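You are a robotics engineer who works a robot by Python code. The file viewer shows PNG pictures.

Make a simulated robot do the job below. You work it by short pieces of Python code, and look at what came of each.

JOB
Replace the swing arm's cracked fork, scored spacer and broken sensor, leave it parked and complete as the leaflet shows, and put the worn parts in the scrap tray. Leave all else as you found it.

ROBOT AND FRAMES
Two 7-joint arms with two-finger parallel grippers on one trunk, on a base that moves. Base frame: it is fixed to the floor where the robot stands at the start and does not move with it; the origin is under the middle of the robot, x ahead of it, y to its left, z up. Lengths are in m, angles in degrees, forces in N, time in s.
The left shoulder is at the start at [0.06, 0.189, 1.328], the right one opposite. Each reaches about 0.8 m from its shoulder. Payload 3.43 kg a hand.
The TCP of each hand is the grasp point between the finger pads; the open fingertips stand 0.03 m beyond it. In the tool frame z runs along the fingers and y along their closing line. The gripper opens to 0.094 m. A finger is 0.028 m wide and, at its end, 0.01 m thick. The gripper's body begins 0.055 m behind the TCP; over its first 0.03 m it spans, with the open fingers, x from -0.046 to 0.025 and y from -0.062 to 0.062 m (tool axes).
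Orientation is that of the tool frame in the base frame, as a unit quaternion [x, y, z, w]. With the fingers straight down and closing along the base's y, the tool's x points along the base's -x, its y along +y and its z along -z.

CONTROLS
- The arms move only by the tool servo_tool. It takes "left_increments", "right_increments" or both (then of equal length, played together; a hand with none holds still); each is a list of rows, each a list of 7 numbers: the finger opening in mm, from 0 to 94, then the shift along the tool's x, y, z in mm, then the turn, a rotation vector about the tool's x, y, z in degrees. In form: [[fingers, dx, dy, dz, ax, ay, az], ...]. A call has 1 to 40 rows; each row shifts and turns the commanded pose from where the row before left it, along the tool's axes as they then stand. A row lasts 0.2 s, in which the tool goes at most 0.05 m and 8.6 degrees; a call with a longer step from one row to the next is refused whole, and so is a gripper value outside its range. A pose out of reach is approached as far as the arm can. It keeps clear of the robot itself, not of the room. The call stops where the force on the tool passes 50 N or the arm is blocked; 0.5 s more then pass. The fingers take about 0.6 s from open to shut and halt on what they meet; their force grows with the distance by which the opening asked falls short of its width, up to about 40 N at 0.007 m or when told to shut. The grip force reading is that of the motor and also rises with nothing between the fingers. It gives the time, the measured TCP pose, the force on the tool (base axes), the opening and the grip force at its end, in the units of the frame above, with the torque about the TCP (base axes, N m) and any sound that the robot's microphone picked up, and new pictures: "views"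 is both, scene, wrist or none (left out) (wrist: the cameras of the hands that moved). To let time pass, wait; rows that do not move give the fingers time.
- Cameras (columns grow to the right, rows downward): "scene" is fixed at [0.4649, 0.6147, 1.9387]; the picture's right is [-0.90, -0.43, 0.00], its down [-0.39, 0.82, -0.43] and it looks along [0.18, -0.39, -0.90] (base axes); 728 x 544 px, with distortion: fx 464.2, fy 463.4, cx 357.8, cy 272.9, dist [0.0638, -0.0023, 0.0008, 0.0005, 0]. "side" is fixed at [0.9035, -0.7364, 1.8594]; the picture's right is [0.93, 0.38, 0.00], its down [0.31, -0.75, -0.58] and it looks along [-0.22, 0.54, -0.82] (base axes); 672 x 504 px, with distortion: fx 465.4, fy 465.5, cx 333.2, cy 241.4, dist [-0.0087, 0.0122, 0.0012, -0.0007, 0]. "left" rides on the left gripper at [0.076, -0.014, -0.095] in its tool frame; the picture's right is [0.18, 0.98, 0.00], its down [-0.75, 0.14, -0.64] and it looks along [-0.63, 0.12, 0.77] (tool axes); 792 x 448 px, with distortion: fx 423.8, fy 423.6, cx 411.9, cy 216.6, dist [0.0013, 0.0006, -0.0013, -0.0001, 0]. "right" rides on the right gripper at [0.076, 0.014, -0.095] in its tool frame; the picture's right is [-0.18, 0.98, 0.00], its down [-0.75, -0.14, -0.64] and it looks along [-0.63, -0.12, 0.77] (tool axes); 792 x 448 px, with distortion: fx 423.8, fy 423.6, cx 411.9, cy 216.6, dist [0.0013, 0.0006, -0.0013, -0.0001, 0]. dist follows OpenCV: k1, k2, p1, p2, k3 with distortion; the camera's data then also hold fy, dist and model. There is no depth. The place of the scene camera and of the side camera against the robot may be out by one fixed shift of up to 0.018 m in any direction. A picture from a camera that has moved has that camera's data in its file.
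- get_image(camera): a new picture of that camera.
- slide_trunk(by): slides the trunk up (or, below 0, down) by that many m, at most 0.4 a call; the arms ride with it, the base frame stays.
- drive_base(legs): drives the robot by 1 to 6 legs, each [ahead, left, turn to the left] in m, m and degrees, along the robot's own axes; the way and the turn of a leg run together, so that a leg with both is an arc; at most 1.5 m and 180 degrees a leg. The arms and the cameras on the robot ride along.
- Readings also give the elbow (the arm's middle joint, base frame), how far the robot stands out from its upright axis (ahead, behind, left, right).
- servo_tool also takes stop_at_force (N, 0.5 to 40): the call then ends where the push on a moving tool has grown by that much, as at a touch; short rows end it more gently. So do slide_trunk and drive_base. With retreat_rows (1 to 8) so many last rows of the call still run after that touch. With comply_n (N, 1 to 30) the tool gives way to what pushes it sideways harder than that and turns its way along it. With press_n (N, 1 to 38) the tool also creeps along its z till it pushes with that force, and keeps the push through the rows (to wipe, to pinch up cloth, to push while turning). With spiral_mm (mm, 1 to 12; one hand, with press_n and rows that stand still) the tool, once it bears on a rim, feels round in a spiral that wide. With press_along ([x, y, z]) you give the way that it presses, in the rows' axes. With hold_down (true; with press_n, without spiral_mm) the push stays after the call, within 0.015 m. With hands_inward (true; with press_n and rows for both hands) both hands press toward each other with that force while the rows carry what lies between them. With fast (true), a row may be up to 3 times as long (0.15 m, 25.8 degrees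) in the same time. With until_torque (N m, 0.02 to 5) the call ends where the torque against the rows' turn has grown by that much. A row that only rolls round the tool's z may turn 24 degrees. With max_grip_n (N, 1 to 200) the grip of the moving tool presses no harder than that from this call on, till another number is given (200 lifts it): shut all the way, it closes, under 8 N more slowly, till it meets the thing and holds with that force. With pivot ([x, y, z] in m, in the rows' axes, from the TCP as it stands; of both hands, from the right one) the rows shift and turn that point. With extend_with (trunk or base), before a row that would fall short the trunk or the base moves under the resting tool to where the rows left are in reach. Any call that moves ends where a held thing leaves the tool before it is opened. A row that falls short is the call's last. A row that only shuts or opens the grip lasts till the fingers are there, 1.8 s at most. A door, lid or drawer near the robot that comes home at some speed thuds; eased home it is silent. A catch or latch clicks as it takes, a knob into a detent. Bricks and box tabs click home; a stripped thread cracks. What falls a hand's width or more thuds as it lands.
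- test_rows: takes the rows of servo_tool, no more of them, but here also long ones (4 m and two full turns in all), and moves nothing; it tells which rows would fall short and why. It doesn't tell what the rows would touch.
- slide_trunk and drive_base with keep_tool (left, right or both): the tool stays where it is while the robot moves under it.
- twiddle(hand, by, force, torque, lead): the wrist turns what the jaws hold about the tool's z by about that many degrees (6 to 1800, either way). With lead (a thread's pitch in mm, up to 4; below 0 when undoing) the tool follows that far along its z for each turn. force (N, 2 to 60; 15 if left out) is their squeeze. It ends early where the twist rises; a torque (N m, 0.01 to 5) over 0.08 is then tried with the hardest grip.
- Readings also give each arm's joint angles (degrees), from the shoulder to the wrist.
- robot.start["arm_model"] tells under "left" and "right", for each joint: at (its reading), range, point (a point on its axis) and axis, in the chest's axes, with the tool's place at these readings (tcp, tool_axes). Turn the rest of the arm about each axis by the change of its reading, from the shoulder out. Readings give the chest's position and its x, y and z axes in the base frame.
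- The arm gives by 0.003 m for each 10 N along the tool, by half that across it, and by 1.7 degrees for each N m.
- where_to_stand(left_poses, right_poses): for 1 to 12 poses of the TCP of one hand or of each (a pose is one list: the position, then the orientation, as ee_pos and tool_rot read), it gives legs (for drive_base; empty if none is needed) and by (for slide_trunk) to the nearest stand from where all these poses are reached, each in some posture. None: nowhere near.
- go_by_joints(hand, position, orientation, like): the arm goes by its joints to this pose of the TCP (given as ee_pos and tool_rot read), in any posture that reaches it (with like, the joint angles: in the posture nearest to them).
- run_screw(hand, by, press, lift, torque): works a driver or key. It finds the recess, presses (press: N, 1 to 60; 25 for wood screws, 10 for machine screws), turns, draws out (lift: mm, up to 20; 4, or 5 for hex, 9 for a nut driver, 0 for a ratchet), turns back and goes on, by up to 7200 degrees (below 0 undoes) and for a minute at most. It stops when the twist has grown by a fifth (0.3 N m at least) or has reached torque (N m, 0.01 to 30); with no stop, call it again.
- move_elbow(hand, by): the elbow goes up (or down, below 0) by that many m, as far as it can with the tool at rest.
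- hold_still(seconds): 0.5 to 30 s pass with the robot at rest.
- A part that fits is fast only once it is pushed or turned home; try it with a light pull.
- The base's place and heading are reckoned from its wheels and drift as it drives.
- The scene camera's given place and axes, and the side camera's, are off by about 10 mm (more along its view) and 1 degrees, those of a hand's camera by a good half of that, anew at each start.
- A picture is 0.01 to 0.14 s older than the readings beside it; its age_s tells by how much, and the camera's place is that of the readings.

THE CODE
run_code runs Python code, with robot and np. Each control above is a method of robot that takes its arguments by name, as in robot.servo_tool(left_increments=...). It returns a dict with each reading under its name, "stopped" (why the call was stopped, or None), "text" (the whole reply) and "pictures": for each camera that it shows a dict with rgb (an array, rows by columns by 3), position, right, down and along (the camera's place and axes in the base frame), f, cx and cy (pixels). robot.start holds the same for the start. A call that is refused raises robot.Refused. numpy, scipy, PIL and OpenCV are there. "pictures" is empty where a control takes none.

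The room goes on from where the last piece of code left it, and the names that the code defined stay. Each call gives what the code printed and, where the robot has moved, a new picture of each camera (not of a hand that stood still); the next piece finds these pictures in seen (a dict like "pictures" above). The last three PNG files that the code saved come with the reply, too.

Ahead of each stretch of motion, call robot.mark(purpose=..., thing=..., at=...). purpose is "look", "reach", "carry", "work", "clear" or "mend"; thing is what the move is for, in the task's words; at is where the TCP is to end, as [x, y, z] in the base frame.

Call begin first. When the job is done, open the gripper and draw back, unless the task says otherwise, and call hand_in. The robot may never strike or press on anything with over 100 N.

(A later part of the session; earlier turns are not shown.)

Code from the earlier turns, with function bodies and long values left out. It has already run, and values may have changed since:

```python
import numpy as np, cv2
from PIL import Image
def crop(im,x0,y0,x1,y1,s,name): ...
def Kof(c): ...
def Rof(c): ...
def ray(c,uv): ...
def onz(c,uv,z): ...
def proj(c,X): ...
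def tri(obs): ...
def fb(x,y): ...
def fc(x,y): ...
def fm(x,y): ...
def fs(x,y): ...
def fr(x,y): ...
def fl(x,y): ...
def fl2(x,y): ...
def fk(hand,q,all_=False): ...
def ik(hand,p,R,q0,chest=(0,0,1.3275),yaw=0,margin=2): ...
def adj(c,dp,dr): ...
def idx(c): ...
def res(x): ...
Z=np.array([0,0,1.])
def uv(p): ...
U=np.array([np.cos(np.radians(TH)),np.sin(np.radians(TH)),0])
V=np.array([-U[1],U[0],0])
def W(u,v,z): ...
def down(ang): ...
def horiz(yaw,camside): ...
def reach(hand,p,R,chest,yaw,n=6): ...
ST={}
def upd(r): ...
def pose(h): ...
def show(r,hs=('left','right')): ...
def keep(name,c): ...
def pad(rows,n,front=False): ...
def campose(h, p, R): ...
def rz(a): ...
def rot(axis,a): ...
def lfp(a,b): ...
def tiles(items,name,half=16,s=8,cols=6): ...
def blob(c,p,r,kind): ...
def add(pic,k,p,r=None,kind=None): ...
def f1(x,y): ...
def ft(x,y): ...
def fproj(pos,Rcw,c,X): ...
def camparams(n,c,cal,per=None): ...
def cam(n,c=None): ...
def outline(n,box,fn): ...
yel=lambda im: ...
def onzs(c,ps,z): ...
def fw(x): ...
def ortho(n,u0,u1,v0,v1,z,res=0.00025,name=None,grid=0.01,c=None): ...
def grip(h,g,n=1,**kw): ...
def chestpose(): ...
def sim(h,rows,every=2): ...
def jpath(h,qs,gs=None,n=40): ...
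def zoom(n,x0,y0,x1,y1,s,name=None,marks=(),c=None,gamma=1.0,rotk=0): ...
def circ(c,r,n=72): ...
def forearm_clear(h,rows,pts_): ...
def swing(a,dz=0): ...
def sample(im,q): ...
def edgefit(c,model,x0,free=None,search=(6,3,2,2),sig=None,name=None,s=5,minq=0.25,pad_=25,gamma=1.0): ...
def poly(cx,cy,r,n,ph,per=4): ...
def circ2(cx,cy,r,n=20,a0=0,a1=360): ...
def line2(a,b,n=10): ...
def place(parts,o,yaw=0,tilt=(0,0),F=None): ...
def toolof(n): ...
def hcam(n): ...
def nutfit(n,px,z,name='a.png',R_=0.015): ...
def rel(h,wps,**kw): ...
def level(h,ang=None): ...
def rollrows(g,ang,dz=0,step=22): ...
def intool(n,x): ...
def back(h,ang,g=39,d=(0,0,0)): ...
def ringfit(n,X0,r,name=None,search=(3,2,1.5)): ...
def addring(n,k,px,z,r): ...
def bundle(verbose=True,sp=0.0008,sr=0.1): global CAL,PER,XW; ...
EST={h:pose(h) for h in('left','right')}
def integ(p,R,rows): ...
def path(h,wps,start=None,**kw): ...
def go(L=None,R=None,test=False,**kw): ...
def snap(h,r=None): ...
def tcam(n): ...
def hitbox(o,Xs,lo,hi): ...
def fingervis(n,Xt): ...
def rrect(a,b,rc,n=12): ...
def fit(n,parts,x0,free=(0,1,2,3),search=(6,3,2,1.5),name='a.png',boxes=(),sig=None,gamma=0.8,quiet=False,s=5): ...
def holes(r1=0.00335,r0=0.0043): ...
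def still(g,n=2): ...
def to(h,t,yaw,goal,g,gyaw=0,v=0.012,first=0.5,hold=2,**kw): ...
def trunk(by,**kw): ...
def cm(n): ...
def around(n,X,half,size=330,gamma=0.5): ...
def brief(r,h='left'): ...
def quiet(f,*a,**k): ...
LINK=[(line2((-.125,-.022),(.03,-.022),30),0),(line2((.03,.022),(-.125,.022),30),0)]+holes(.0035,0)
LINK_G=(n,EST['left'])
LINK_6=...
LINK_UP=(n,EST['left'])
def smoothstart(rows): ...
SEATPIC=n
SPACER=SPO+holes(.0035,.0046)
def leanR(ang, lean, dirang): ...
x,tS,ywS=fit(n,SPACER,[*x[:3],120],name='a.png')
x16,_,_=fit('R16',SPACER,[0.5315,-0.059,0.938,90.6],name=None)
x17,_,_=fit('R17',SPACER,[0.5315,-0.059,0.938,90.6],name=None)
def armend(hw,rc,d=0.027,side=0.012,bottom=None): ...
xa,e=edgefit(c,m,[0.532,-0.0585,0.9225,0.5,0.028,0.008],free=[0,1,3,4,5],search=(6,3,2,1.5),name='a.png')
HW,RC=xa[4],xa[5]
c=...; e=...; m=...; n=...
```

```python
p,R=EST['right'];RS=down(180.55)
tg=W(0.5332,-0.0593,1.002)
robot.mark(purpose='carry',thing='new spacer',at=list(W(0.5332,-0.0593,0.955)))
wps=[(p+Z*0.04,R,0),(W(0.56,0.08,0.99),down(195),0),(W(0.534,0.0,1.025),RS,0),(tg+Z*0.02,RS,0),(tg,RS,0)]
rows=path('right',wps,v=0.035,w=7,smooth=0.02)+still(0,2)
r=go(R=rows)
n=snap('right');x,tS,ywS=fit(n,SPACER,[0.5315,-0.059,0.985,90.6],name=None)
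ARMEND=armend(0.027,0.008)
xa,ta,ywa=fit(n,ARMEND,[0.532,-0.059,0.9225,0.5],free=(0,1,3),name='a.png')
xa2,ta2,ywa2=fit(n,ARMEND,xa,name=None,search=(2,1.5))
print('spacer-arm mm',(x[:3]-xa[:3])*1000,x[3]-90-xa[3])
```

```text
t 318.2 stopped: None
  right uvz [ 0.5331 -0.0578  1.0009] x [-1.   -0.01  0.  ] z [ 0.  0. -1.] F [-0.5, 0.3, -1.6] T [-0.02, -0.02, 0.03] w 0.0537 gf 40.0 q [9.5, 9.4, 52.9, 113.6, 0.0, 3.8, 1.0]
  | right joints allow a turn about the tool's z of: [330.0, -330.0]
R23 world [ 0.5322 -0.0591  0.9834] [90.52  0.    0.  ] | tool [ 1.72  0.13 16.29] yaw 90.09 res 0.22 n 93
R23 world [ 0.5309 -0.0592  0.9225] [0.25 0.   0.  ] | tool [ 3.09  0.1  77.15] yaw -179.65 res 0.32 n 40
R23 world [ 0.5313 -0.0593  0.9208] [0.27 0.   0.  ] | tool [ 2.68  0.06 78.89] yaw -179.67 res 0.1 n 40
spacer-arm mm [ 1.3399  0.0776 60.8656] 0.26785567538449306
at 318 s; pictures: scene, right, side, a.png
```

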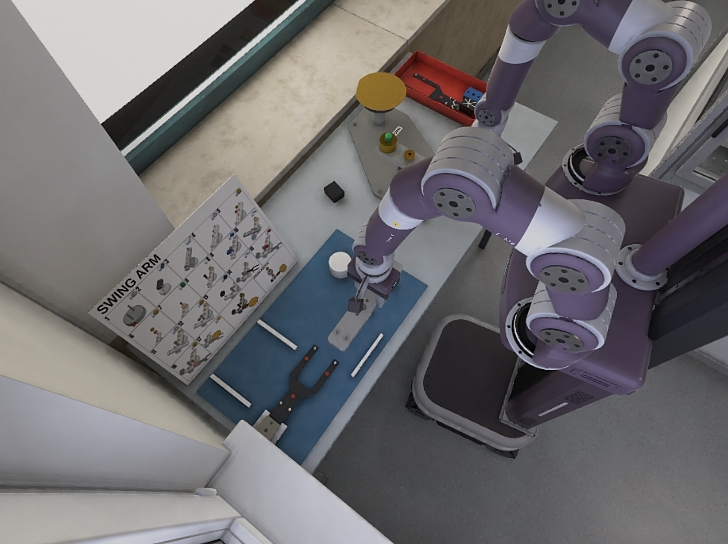

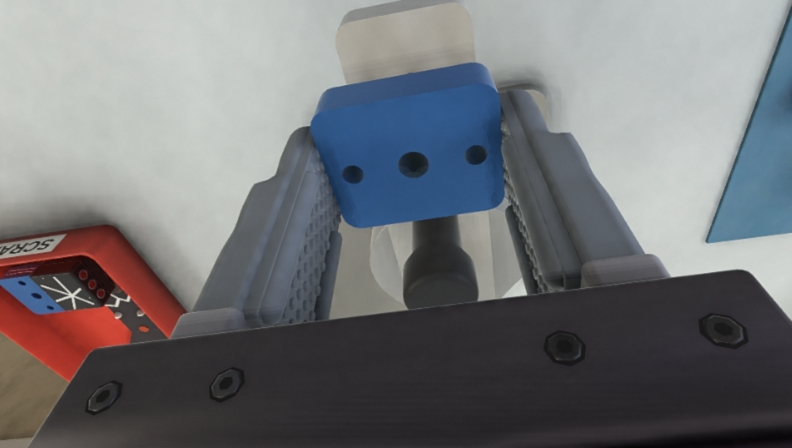

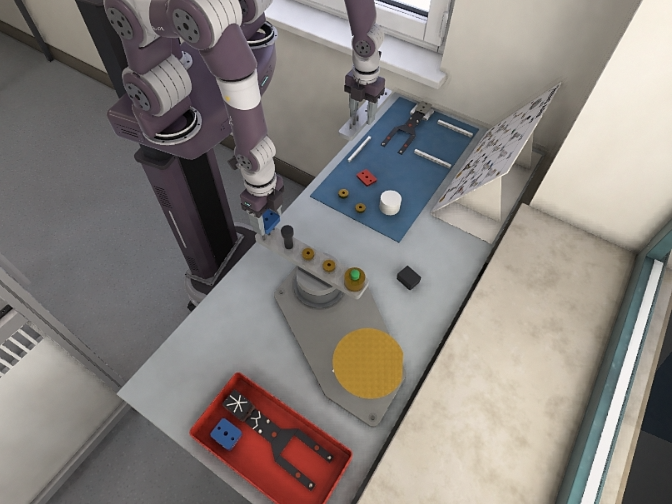

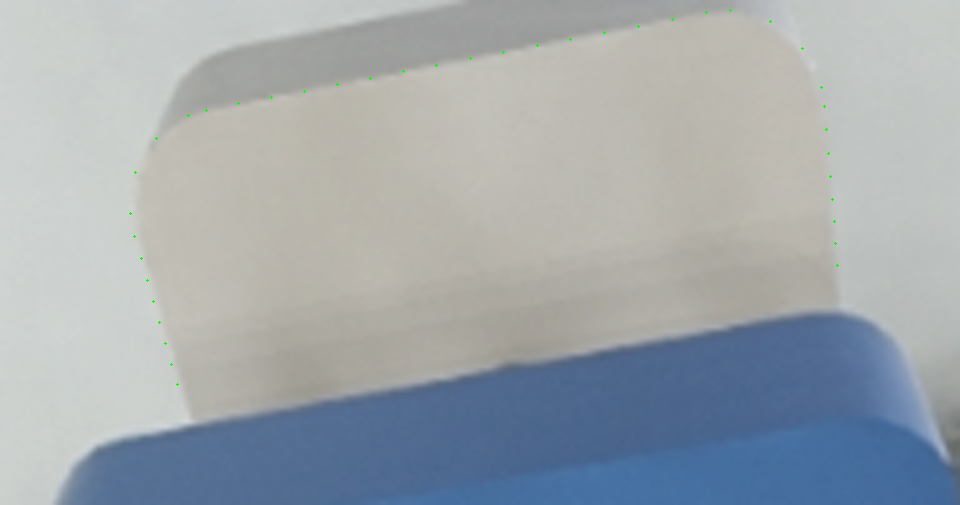

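```python
rows=rel('right',[(1.1,-0.05,4,0.1,0),(1.1,-0.05,50,0.1,0)],v=0.005,smooth=0.001)
r=go(R=rows,stop_at_force=5)
n=snap('right');x,t,yw=fit(n,SPACER,[0.5315,-0.059,uv(pose('right')[0])[2]-0.0175,90.6],name='a.png')
```

```text
t 321.1 stopped: stopped in row 12 (right hand): the force on the tool changed by as much as was asked; the commanded pose now lies on the row's line, as far along as the tool got
  right uvz [ 0.532  -0.0587  0.9562] x [-1.   -0.01  0.  ] z [ 0.  0. -1.] F [-0.3, -0.1, -1.9] T [-0.03, -0.01, 0.0] w 0.0537 gf 40.1 q [9.6, 6.8, 67.6, 101.3, 0.4, 4.0, 0.5]
  | right joints allow a turn about the tool's z of: [330.0, -330.0]
  | stopped in row 12 (right hand): the force on the tool changed by as much as was asked; the commanded pose now lies on the row's line, as far along as the tool got
R24 world [ 0.5307 -0.0577  0.9383] [90.32  0.    0.  ] | tool [ 1.73  0.1  16.14] yaw 90.27 res 0.19 n 92
at 321 s; pictures: scene, right, side, a.png
```

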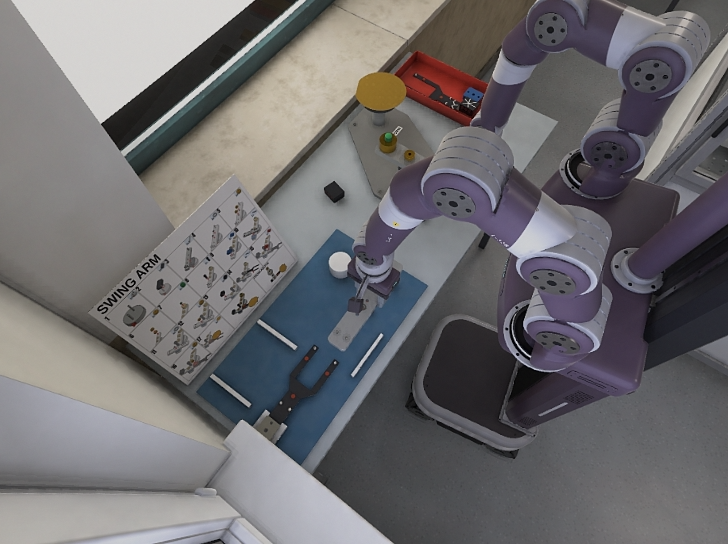

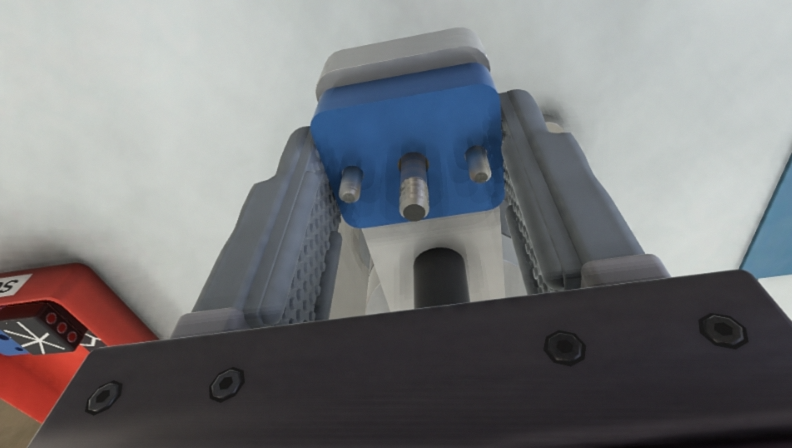

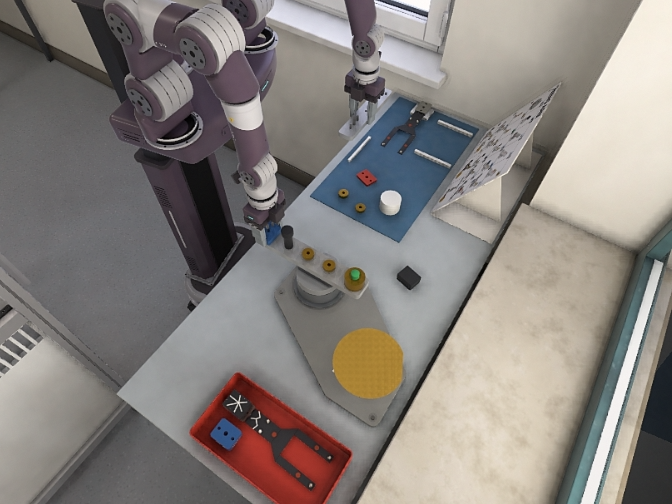

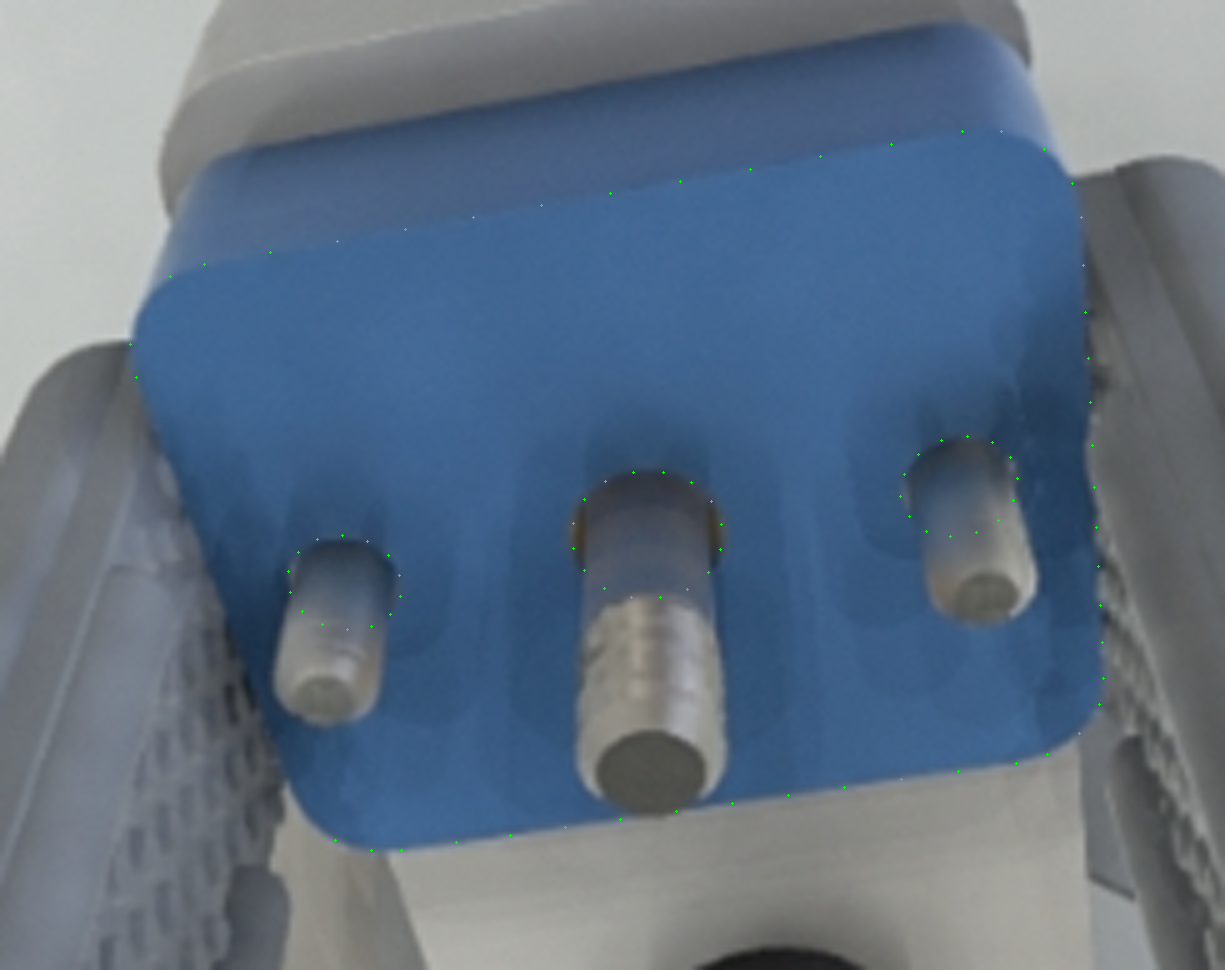

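```python
n=snap('left');print(n,LINK_G[0],LINK_UP[0],LINK_6 if not isinstance(LINK_6,tuple) else LINK_6[0])
a=np.vstack([cam(n)['rgb'],cam(LINK_UP[0])['rgb']]);Image.fromarray(cv2.resize(a,None,fx=1.5,fy=1.5,interpolation=cv2.INTER_CUBIC)).save('a.png')
Image.fromarray(cv2.resize(cam(LINK_G[0])['rgb'],None,fx=1.5,fy=1.5,interpolation=cv2.INTER_CUBIC)).save('b.png')
print(uv(LINK_UP[1][0]),uv(LINK_UP[1][1][:,0]),uv(LINK_UP[1][1][:,2]))
print(uv(EST['left'][0]),uv(EST['left'][1][:,0]),uv(EST['left'][1][:,2]),ST['left_joint angles'])
print([ (np.round(p[0].min(0),4),np.round(p[0].max(0),4),z) for p,z in LINK])
```

```text
L52 L48 L50 L49
[ 0.532  -0.0983  0.9968] [-0.0297  0.9996  0.0007] [-0.0004  0.0007 -1.    ]
[0.5398 0.3608 1.0299] [-0.0292  0.9996  0.001 ] [ 0.0001  0.001  -1.    ] [-0.7, 23.2, 26.6, 112.9, 0.2, 17.1, -98.9]
[(array([-0.125, -0.022]), array([ 0.03 , -0.022]), 0), (array([-0.125,  0.022]), array([0.03 , 0.022]), 0), (array([-0.0225, -0.0034]), array([-0.0155,  0.0034]), 0), (array([ 0.0155, -0.0034]), array([0.0225, 0.0034]), 0)]
at 321 s; pictures: a.png, b.png
```

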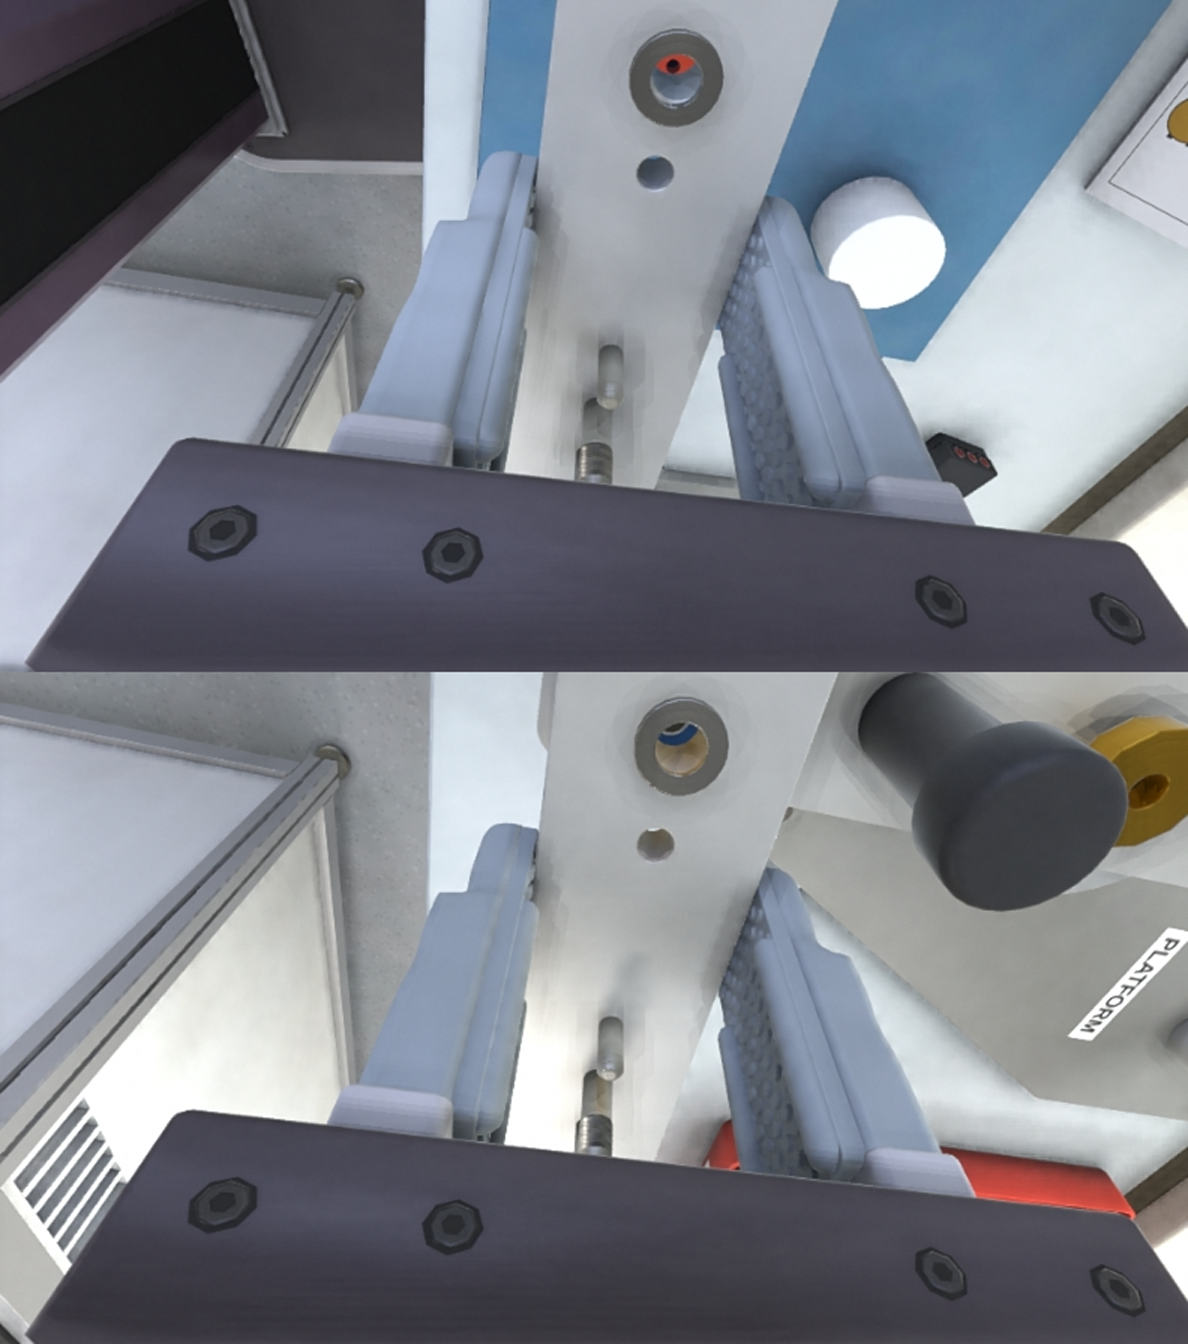

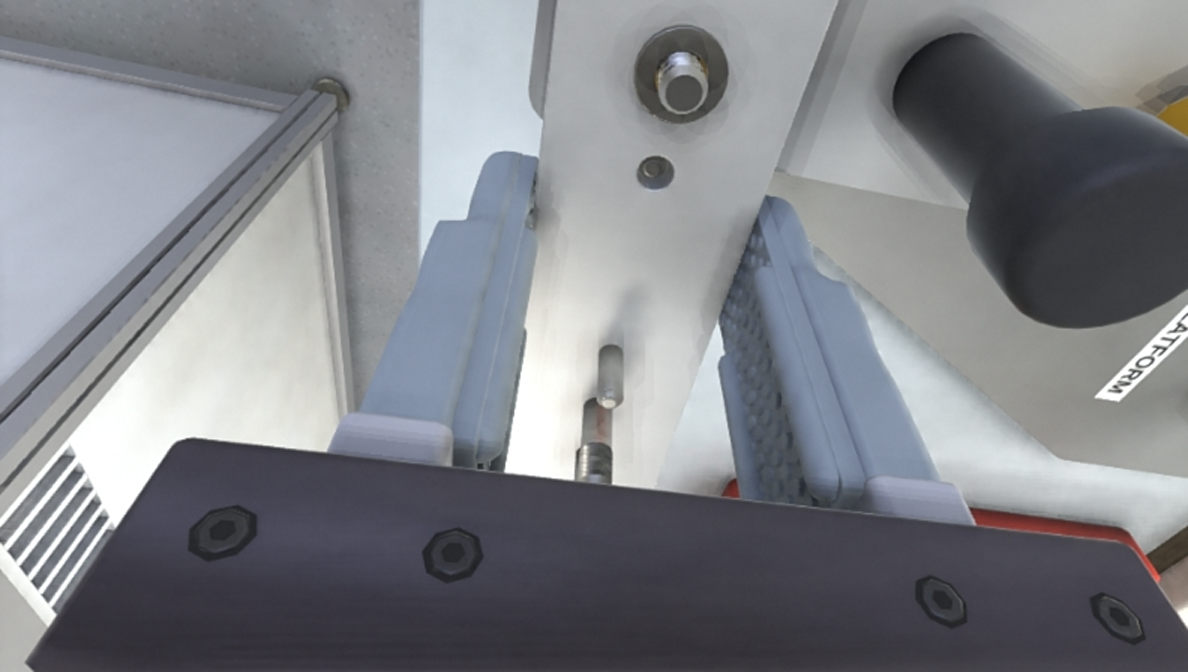

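```python
p,R=EST['right']
PARKR=W(0.50,-0.42,1.05)
rr=[[66,0,0,0,0,0,0]]*2+path('right',[(p+Z*0.055,R,66),(W(0.525,-0.16,1.045),R,66),(PARKR,down(165),60)],v=0.04,g0=66,smooth=0.02)
RL=down(90.5)
tgL=W(0.5317,-0.0981,0.999)
pl,Rl=EST['left']
ll=path('left',[(tgL+Z*0.031+V*0.02,RL,0),(tgL+Z*0.02,RL,0),(tgL,RL,0)],v=0.02,smooth=0.02)
ll=smoothstart(smoothstart(ll))+still(0,2)
print(len(rr),len(ll));sim('right',rr,4);sim('left',ll,5);go(L=ll,R=rr,test=True);
```

```text
15 30
0 tcp [ 0.532 -0.059  0.956] wrist [ 0.532 -0.059  1.161] elbow [ 0.477 -0.06   1.428] [  9.   7.  67. 101.   0.   4.   1.] 0.0
4 tcp [ 0.53  -0.095  1.023] wrist [ 0.53  -0.095  1.228] elbow [ 0.43  -0.083  1.482] [ 18.  -5.  60. 111.  -0.  14.  -8.] 0.0
8 tcp [ 0.518 -0.238  1.046] wrist [ 0.518 -0.238  1.251] elbow [ 0.409 -0.154  1.487] [ 49.  -1.  55. 104.  -0.  23. -33.] 0.0
12 tcp [ 0.504 -0.384  1.049] wrist [ 0.504 -0.383  1.254] elbow [ 0.405 -0.233  1.459] [ 68.  16.  46.  84.  -0.  34. -44.] 0.0
14 tcp [ 0.5  -0.42  1.05] wrist [ 0.5   -0.42   1.255] elbow [ 0.403 -0.253  1.447] [ 71.  21.  43.  78.  -0.  38. -45.] 0.0
0 tcp [0.54  0.361 1.029] wrist [0.539 0.361 1.234] elbow [0.427 0.341 1.482] [ -1.  24.  27. 112.  -0.  17. -98.] 0.0
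5 tcp [0.539 0.293 1.029] wrist [0.538 0.293 1.234] elbow [0.428 0.297 1.483] [-13.  23.  27. 113.  -0.  17. -86.] 0.0
10 tcp [0.537 0.195 1.029] wrist [0.537 0.195 1.234] elbow [0.423 0.234 1.479] [-30.  25.  26. 110.  -0.  19. -69.] 0.0
15 tcp [0.535 0.097 1.029] wrist [0.535 0.097 1.234] elbow [0.414 0.177 1.465] [-45.  31.  22. 102.  -0.  25. -55.] 0.0
20 tcp [ 0.534 -0.001  1.029] wrist [ 0.533 -0.002  1.234] elbow [0.405 0.125 1.438] [-56.  41.  17.  88.  -0.  34. -45.] 0.0
25 tcp [ 0.532 -0.092  1.015] wrist [ 0.532 -0.092  1.22 ] elbow [0.4   0.077 1.388] [-63.  55.  10.  70.  -0.  45. -37.] 0.0
29 tcp [ 0.532 -0.096  0.998] wrist [ 0.532 -0.096  1.203] elbow [0.402 0.072 1.374] [-63.  58.  10.  68.  -0.  44. -37.] 0.0
30 rows: every row is in reach
at 321 s; pictures: scene, side
```

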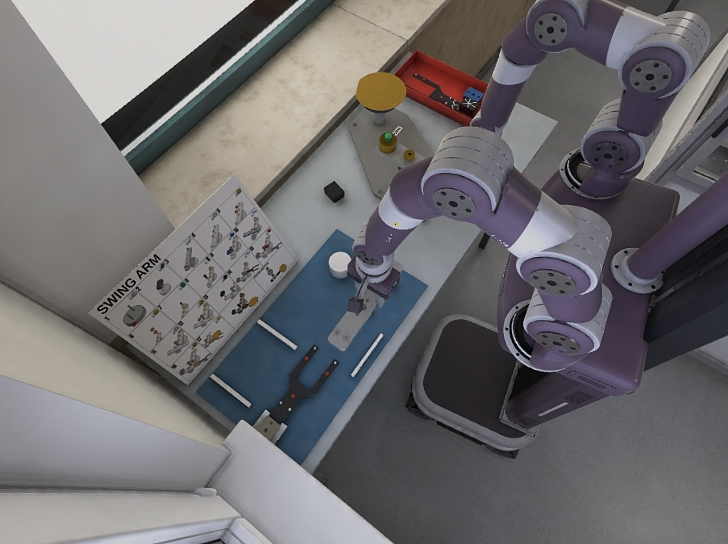

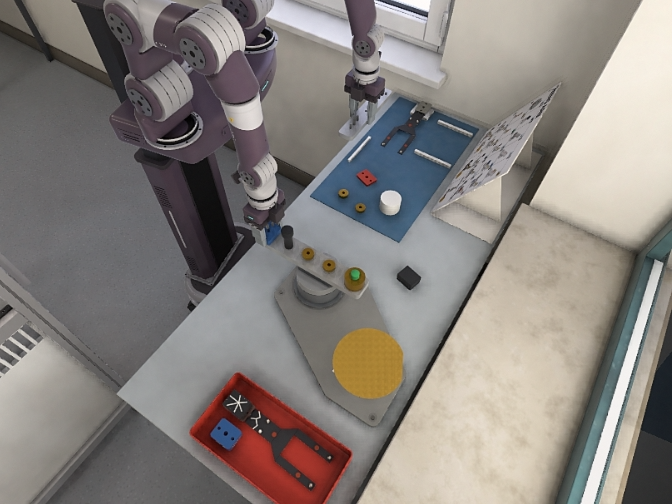

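```python
robot.mark(purpose='clear',thing='new spacer',at=list(PARKR))
r=go(R=rr)
tgL=W(0.5317,-0.0981,1.0005)
robot.mark(purpose='carry',thing='cross link with washer',at=list(W(0.5317,-0.0981,0.972)))
ll=path('left',[(tgL+Z*0.03+V*0.02,RL,0),(tgL+Z*0.02,RL,0),(tgL,RL,0)],v=0.02,smooth=0.02)
ll=smoothstart(smoothstart(ll))+still(0,2)
r=go(L=ll)
n=snap('left');print(n)
a=np.vstack([zoom(n,330,0,792,180,3),zoom('L50',330,0,792,180,3)]);Image.fromarray(a).save('a.png')
```

```text
t 325.5 stopped: None
  right uvz [ 0.4984 -0.4203  1.0463] x [-0.966  0.257 -0.004] z [ 0.004 -0.    -1.   ] F [0.2, -1.0, -0.4] T [0.0, -0.02, 0.04] w 0.0604 gf 0.1 q [71.4, 21.8, 41.6, 79.6, 0.4, 36.8, -45.7]
  | right joints allow a turn about the tool's z of: [210.0, -120.0]
t 331.6 stopped: None
  left uvz [ 0.5325 -0.0983  0.9987] x [-0.007  1.     0.003] z [ 0.003  0.003 -1.   ] F [0.0, 0.1, -3.6] T [-0.09, -0.01, 0.02] w 0.0437 gf 40.0 q [-63.6, 55.6, 13.0, 67.4, -0.2, 43.7, -36.9]
  | left joints allow a turn about the tool's z of: [130.0, -210.0]
L53
at 332 s; pictures: scene, right, left, side, a.png
```

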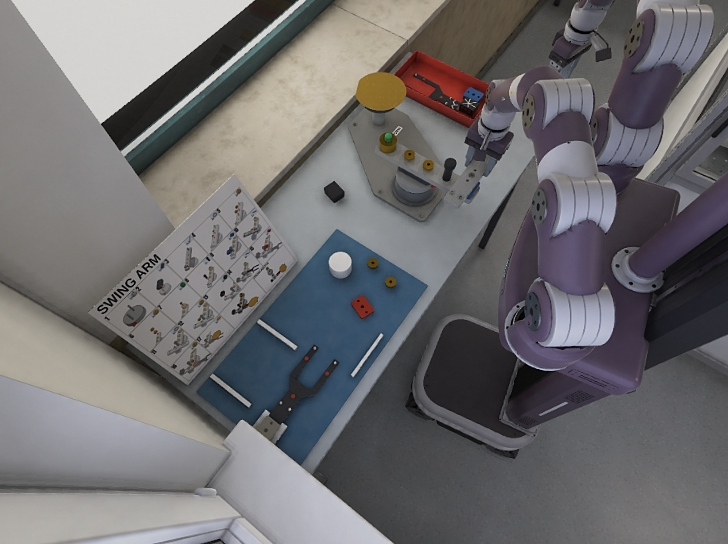

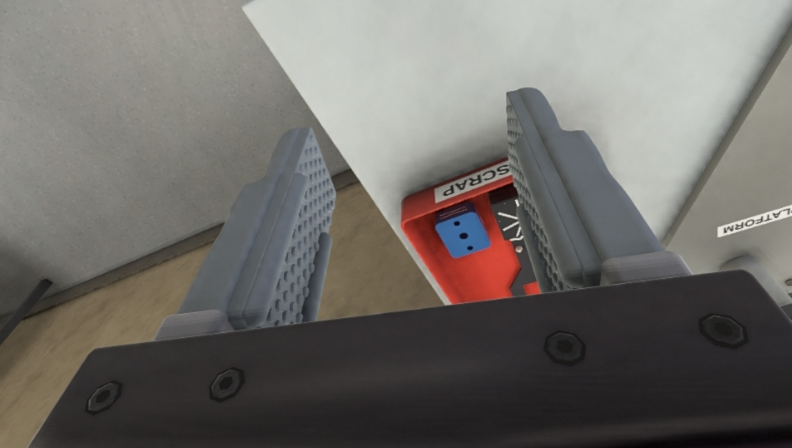

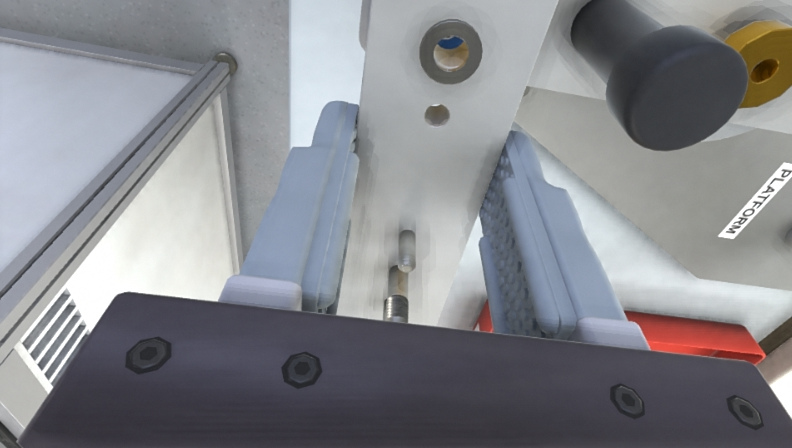

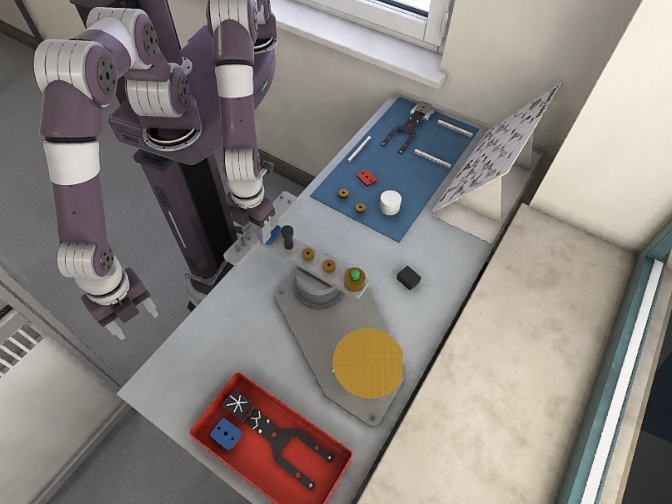

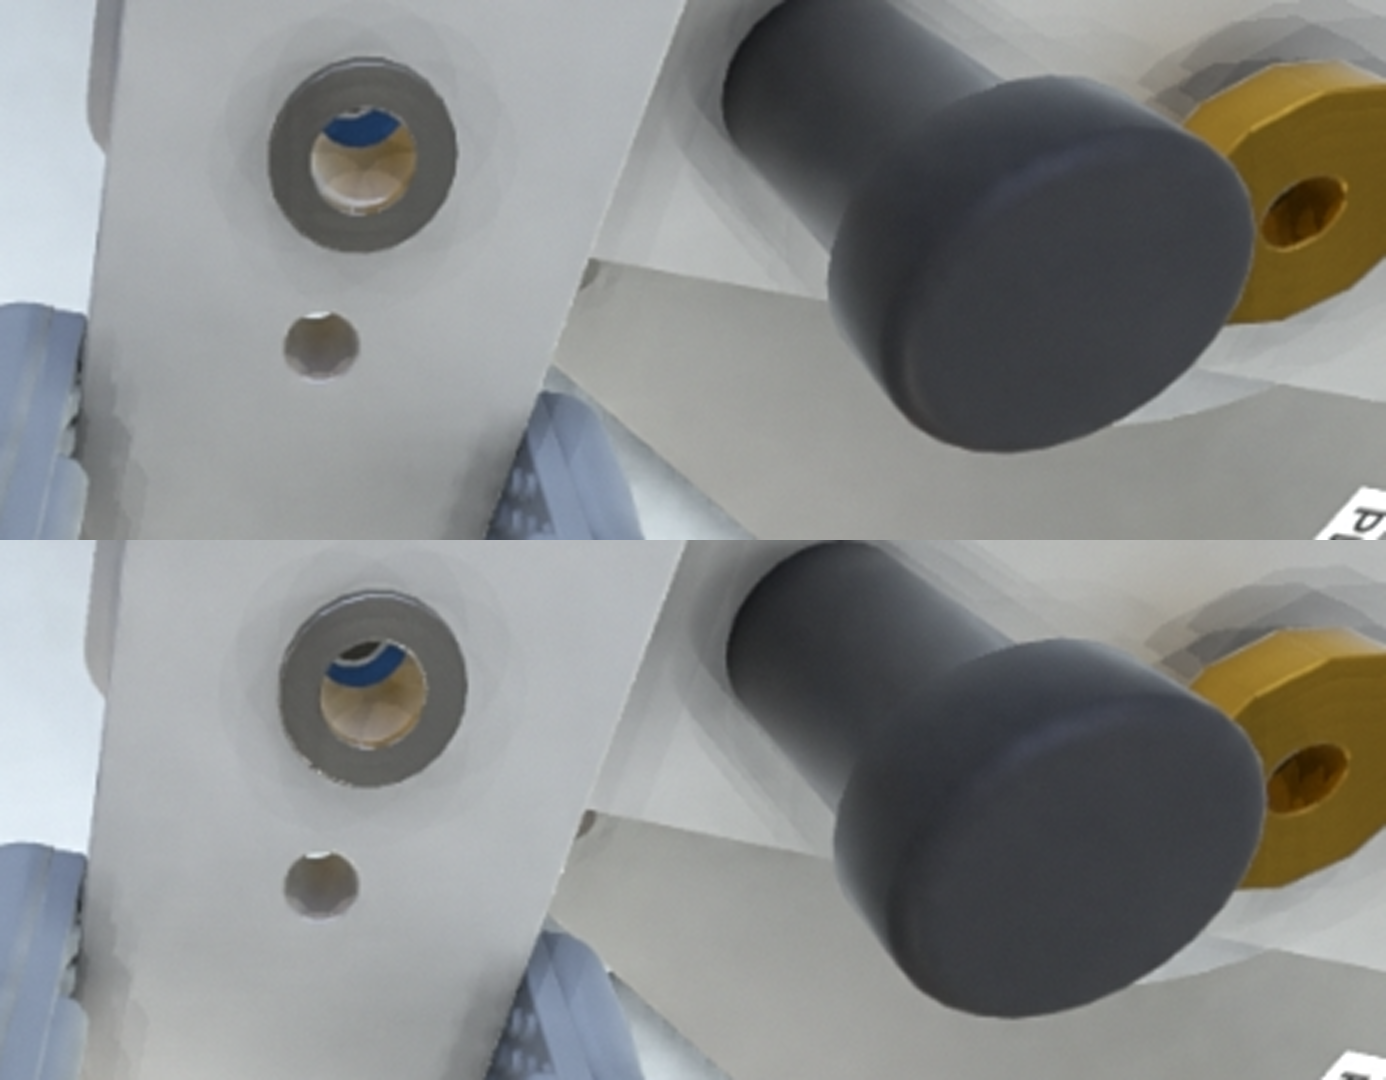

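```python
def armfit(n,x0,free,name=None,search=(4,2,1.5),use=('base','top','nut','side','end')):
    c=hcam(n)
    def m(x):
        ps=[]
        if 'base' in use: ps.append((circ2(x[4],0,x[5],12,140,250),0))
        if 'top' in use: ps.append((circ2(x[4],0,x[6],16,-130,20),x[7]))
        if 'nut' in use: ps.append((circ2(x[8],0,x[9],16),x[10]))
        if 'side' in use: ps.append((line2((0.031,-0.027),(0.056,-0.027),10),0))
        if 'end' in use: ps.append((line2((-0.027,0.005),(-0.027,-0.018),8),0))
        return place(ps,x[:3],x[3])
    x,e=edgefit(c,m,x0,free=list(free),search=search,name=name,s=3);return x,e
for n in('L48','L50','L53'):
    c=hcam(n);print(n,uv(toolof(n)[0]))
c=hcam('L50');print(uv(onz(c,(330+1308/3,(780-540)/3),0.9375)),uv(onz(c,(330+727/3,(660-540)/3),0.9225)),uv(onz(c,(330+1010/3,(1018-540)/3),0.985)),uv(onz(c,(330+1265/3,(790-540)/3),0.985)))
x0=[0.5313,-0.059,0.9225,0.5,0.06,0.009,0.013,0.063,0.108,0.0046,0.015]
c=hcam('L50');q=place([(circ2(0.06,0,0.009,30),0),(circ2(0.06,0,0.013,30),0.063),(line2((0.0,-0.027),(0.08,-0.027),30),0),(line2((-0.027,0.02),(-0.027,-0.02),20),0)],x0[:3],0.5)[0]
zoom('L50',330,0,792,180,3,name='a.png',marks=[(q,(0,255,0))],c=c);
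```

```text
L48 [ 0.5332 -0.0973  0.971 ]
L50 [ 0.5321 -0.098   0.9967]
L53 [ 0.5329 -0.0978  0.9987]
[ 0.6532 -0.0584  0.9375] [ 0.5836 -0.0637  0.9225] [ 0.5985 -0.0741  0.985 ] [ 0.6061 -0.0493  0.985 ]
at 332 s; pictures: a.png
```

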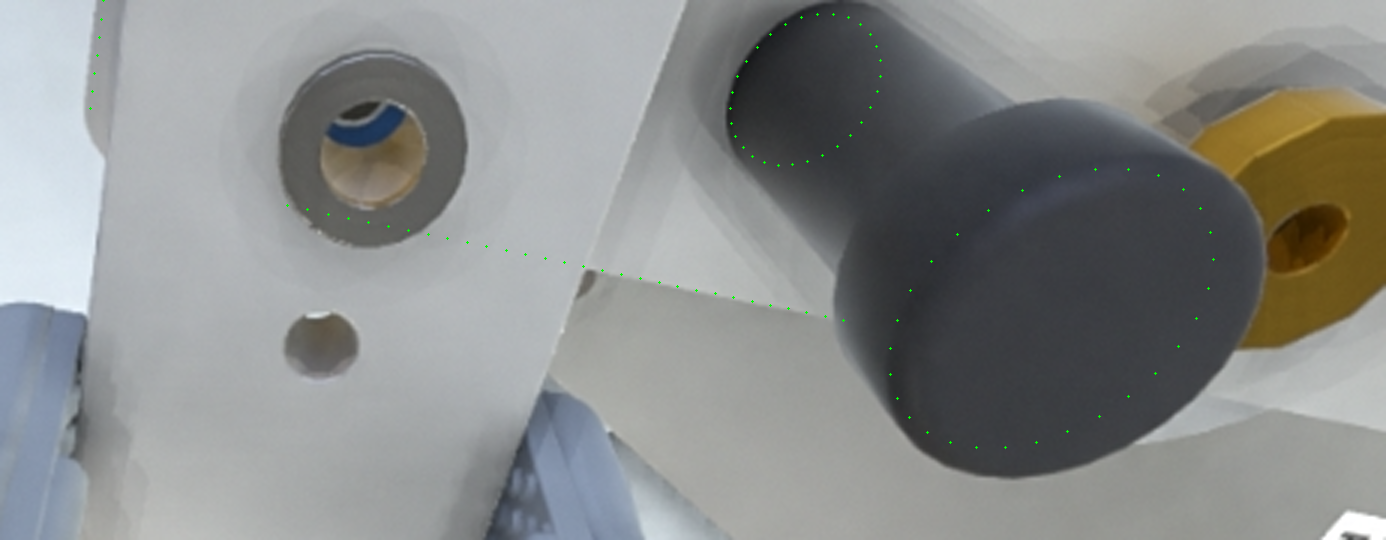

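```python
x0=[0.5313,-0.059,0.9225,0.5,0.0605,0.0098,0.0148,0.064,0.1215,0.0046,0.015]
# shape from L50 with the pose held
xs,e=armfit('L50',x0,[0,1,5,6,7,8,9],name='a.png',search=(6,3,2,1.5));print(np.round(xs,4),e)
for n,use,nm in(('L48',('base','side','end'),'b.png'),('L50',('base','top','nut','side','end'),None),('L53',('base','top','nut','side','end'),'c.png')):
    x,e=armfit(n,xs,[0,1,2,3] if n!='L48' else [0,1,2],name=nm,use=use,search=(6,3,2,1.5));p,R=toolof(n)
    print(n,np.round(x[:4],4),round(e,2),'stud in tool',np.round(intool(n,x),2),'yaw rel',round(x[3]+90-np.degrees(np.arctan2(R[:,0]@V,R[:,0]@U)),2))
```

```text
[ 0.5329 -0.0592  0.9225  0.5     0.0605  0.0114  0.0149  0.0643  0.1195  0.0042  0.015 ] 0.12287615740490357
L48 [ 0.5356 -0.0597  0.9196  0.5   ] 0.3 stud in tool [37.48  3.67 51.43] yaw rel -1.17
L50 [ 0.5329 -0.0591  0.9225  0.4502] 0.11 stud in tool [38.63  1.94 74.32] yaw rel -1.21
L53 [ 0.5348 -0.059   0.9219  0.1514] 0.23 stud in tool [38.63  1.73 76.87] yaw rel -0.23
at 332 s; pictures: a.png, b.png, c.png
```

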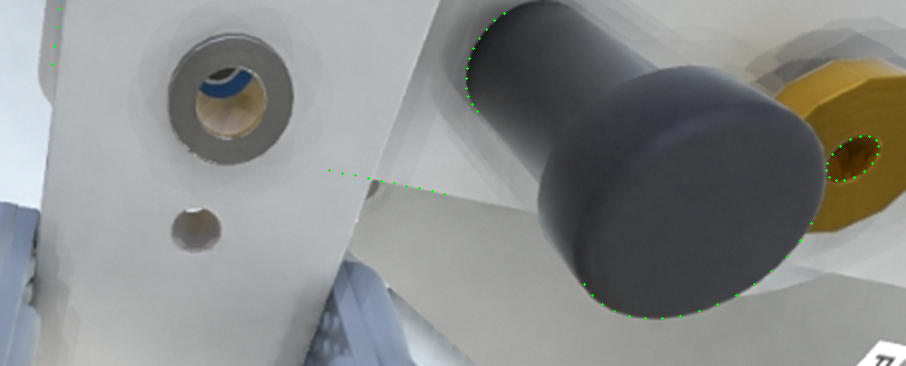

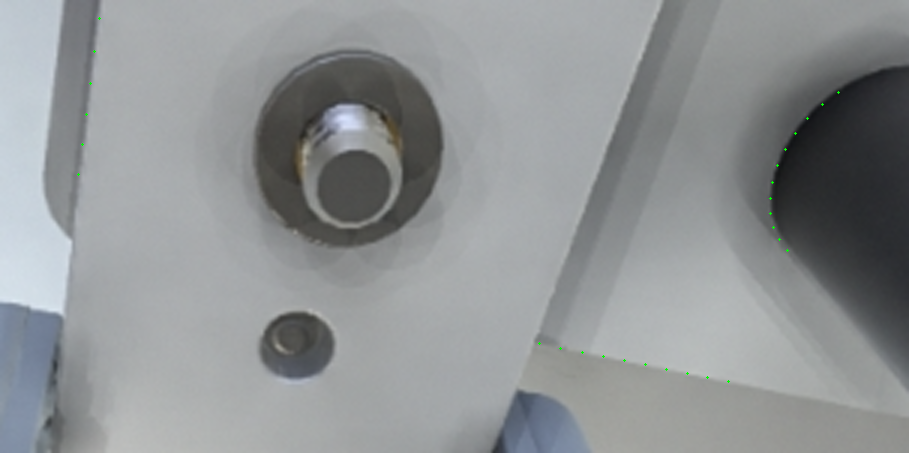

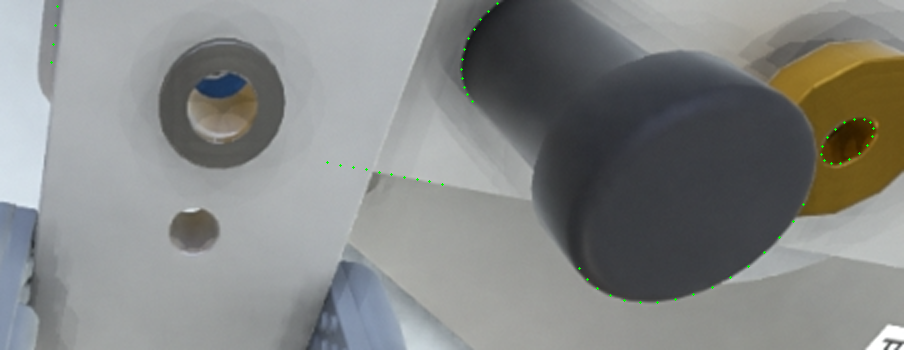

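```python
for n,nm in(('L50','a.png'),('L53','b.png')):
    c=hcam(n);p,R=toolof(n);zt=p[2]-0.9618
    mk=[]
    for r_,dz,col in((0.0029,0,(0,255,0)),(0.004,0.002,(255,0,0))):
        a=np.radians(np.arange(0,360,10));mk.append((p+(np.c_[0.0389+r_*np.cos(a),-0.0001+r_*np.sin(a),np.full(len(a),zt+dz)])@R.T,col))
    mk.append((p+(np.c_[0.0389+.0046*np.cos(a),-0.0001+.0046*np.sin(a),np.full(len(a),0.033)])@R.T,(255,255,0)))
    zoom(n,425,15,480,85,14,name=nm,marks=mk,c=c);print(zt)
```

```text
0.03494222857693152
0.03692412533371092
at 332 s; pictures: a.png, b.png
```

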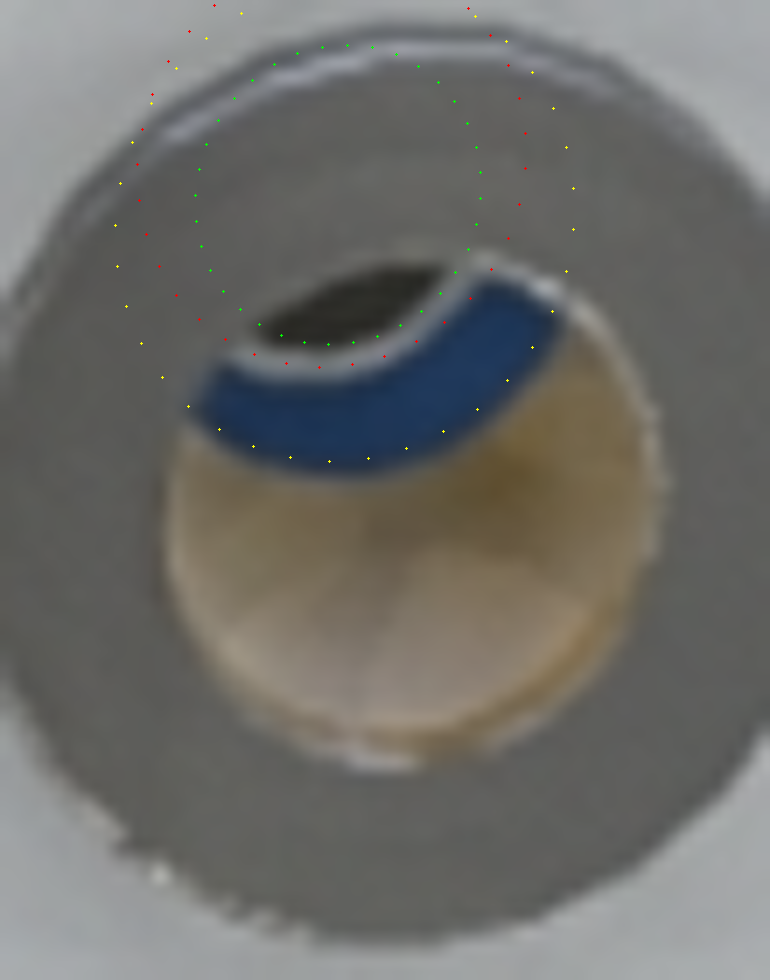

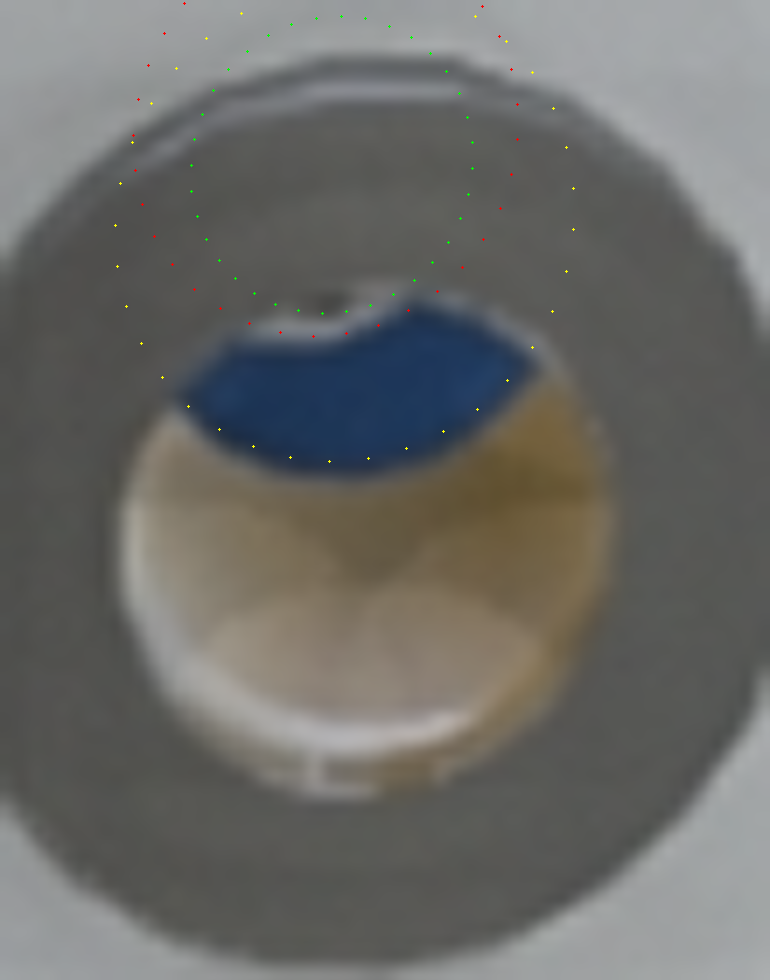

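```python
rows=rel('left',[(0,-0.2,3,-0.1,0),(0,-0.2,30,-0.1,0)],v=0.003,smooth=0.001)
r=go(L=rows,stop_at_force=5)
n=snap('left');print(n)
a=np.hstack([zoom(n,340,0,560,180,3),zoom('L48',340,0,560,180,3)]);Image.fromarray(a).save('a.png')
```

```text
t 334.2 stopped: None
  left uvz [ 0.5318 -0.0966  0.9709] x [-0.007  1.     0.004] z [ 0.001  0.004 -1.   ] F [-1.2, -0.1, 1.6] T [0.06, 0.12, -0.02] w 0.0437 gf 39.9 q [-63.5, 59.3, 13.5, 65.2, -0.2, 42.0, -37.0]
  | left joints allow a turn about the tool's z of: [130.0, -210.0]
L54
at 334 s; pictures: scene, left, side, a.png
```

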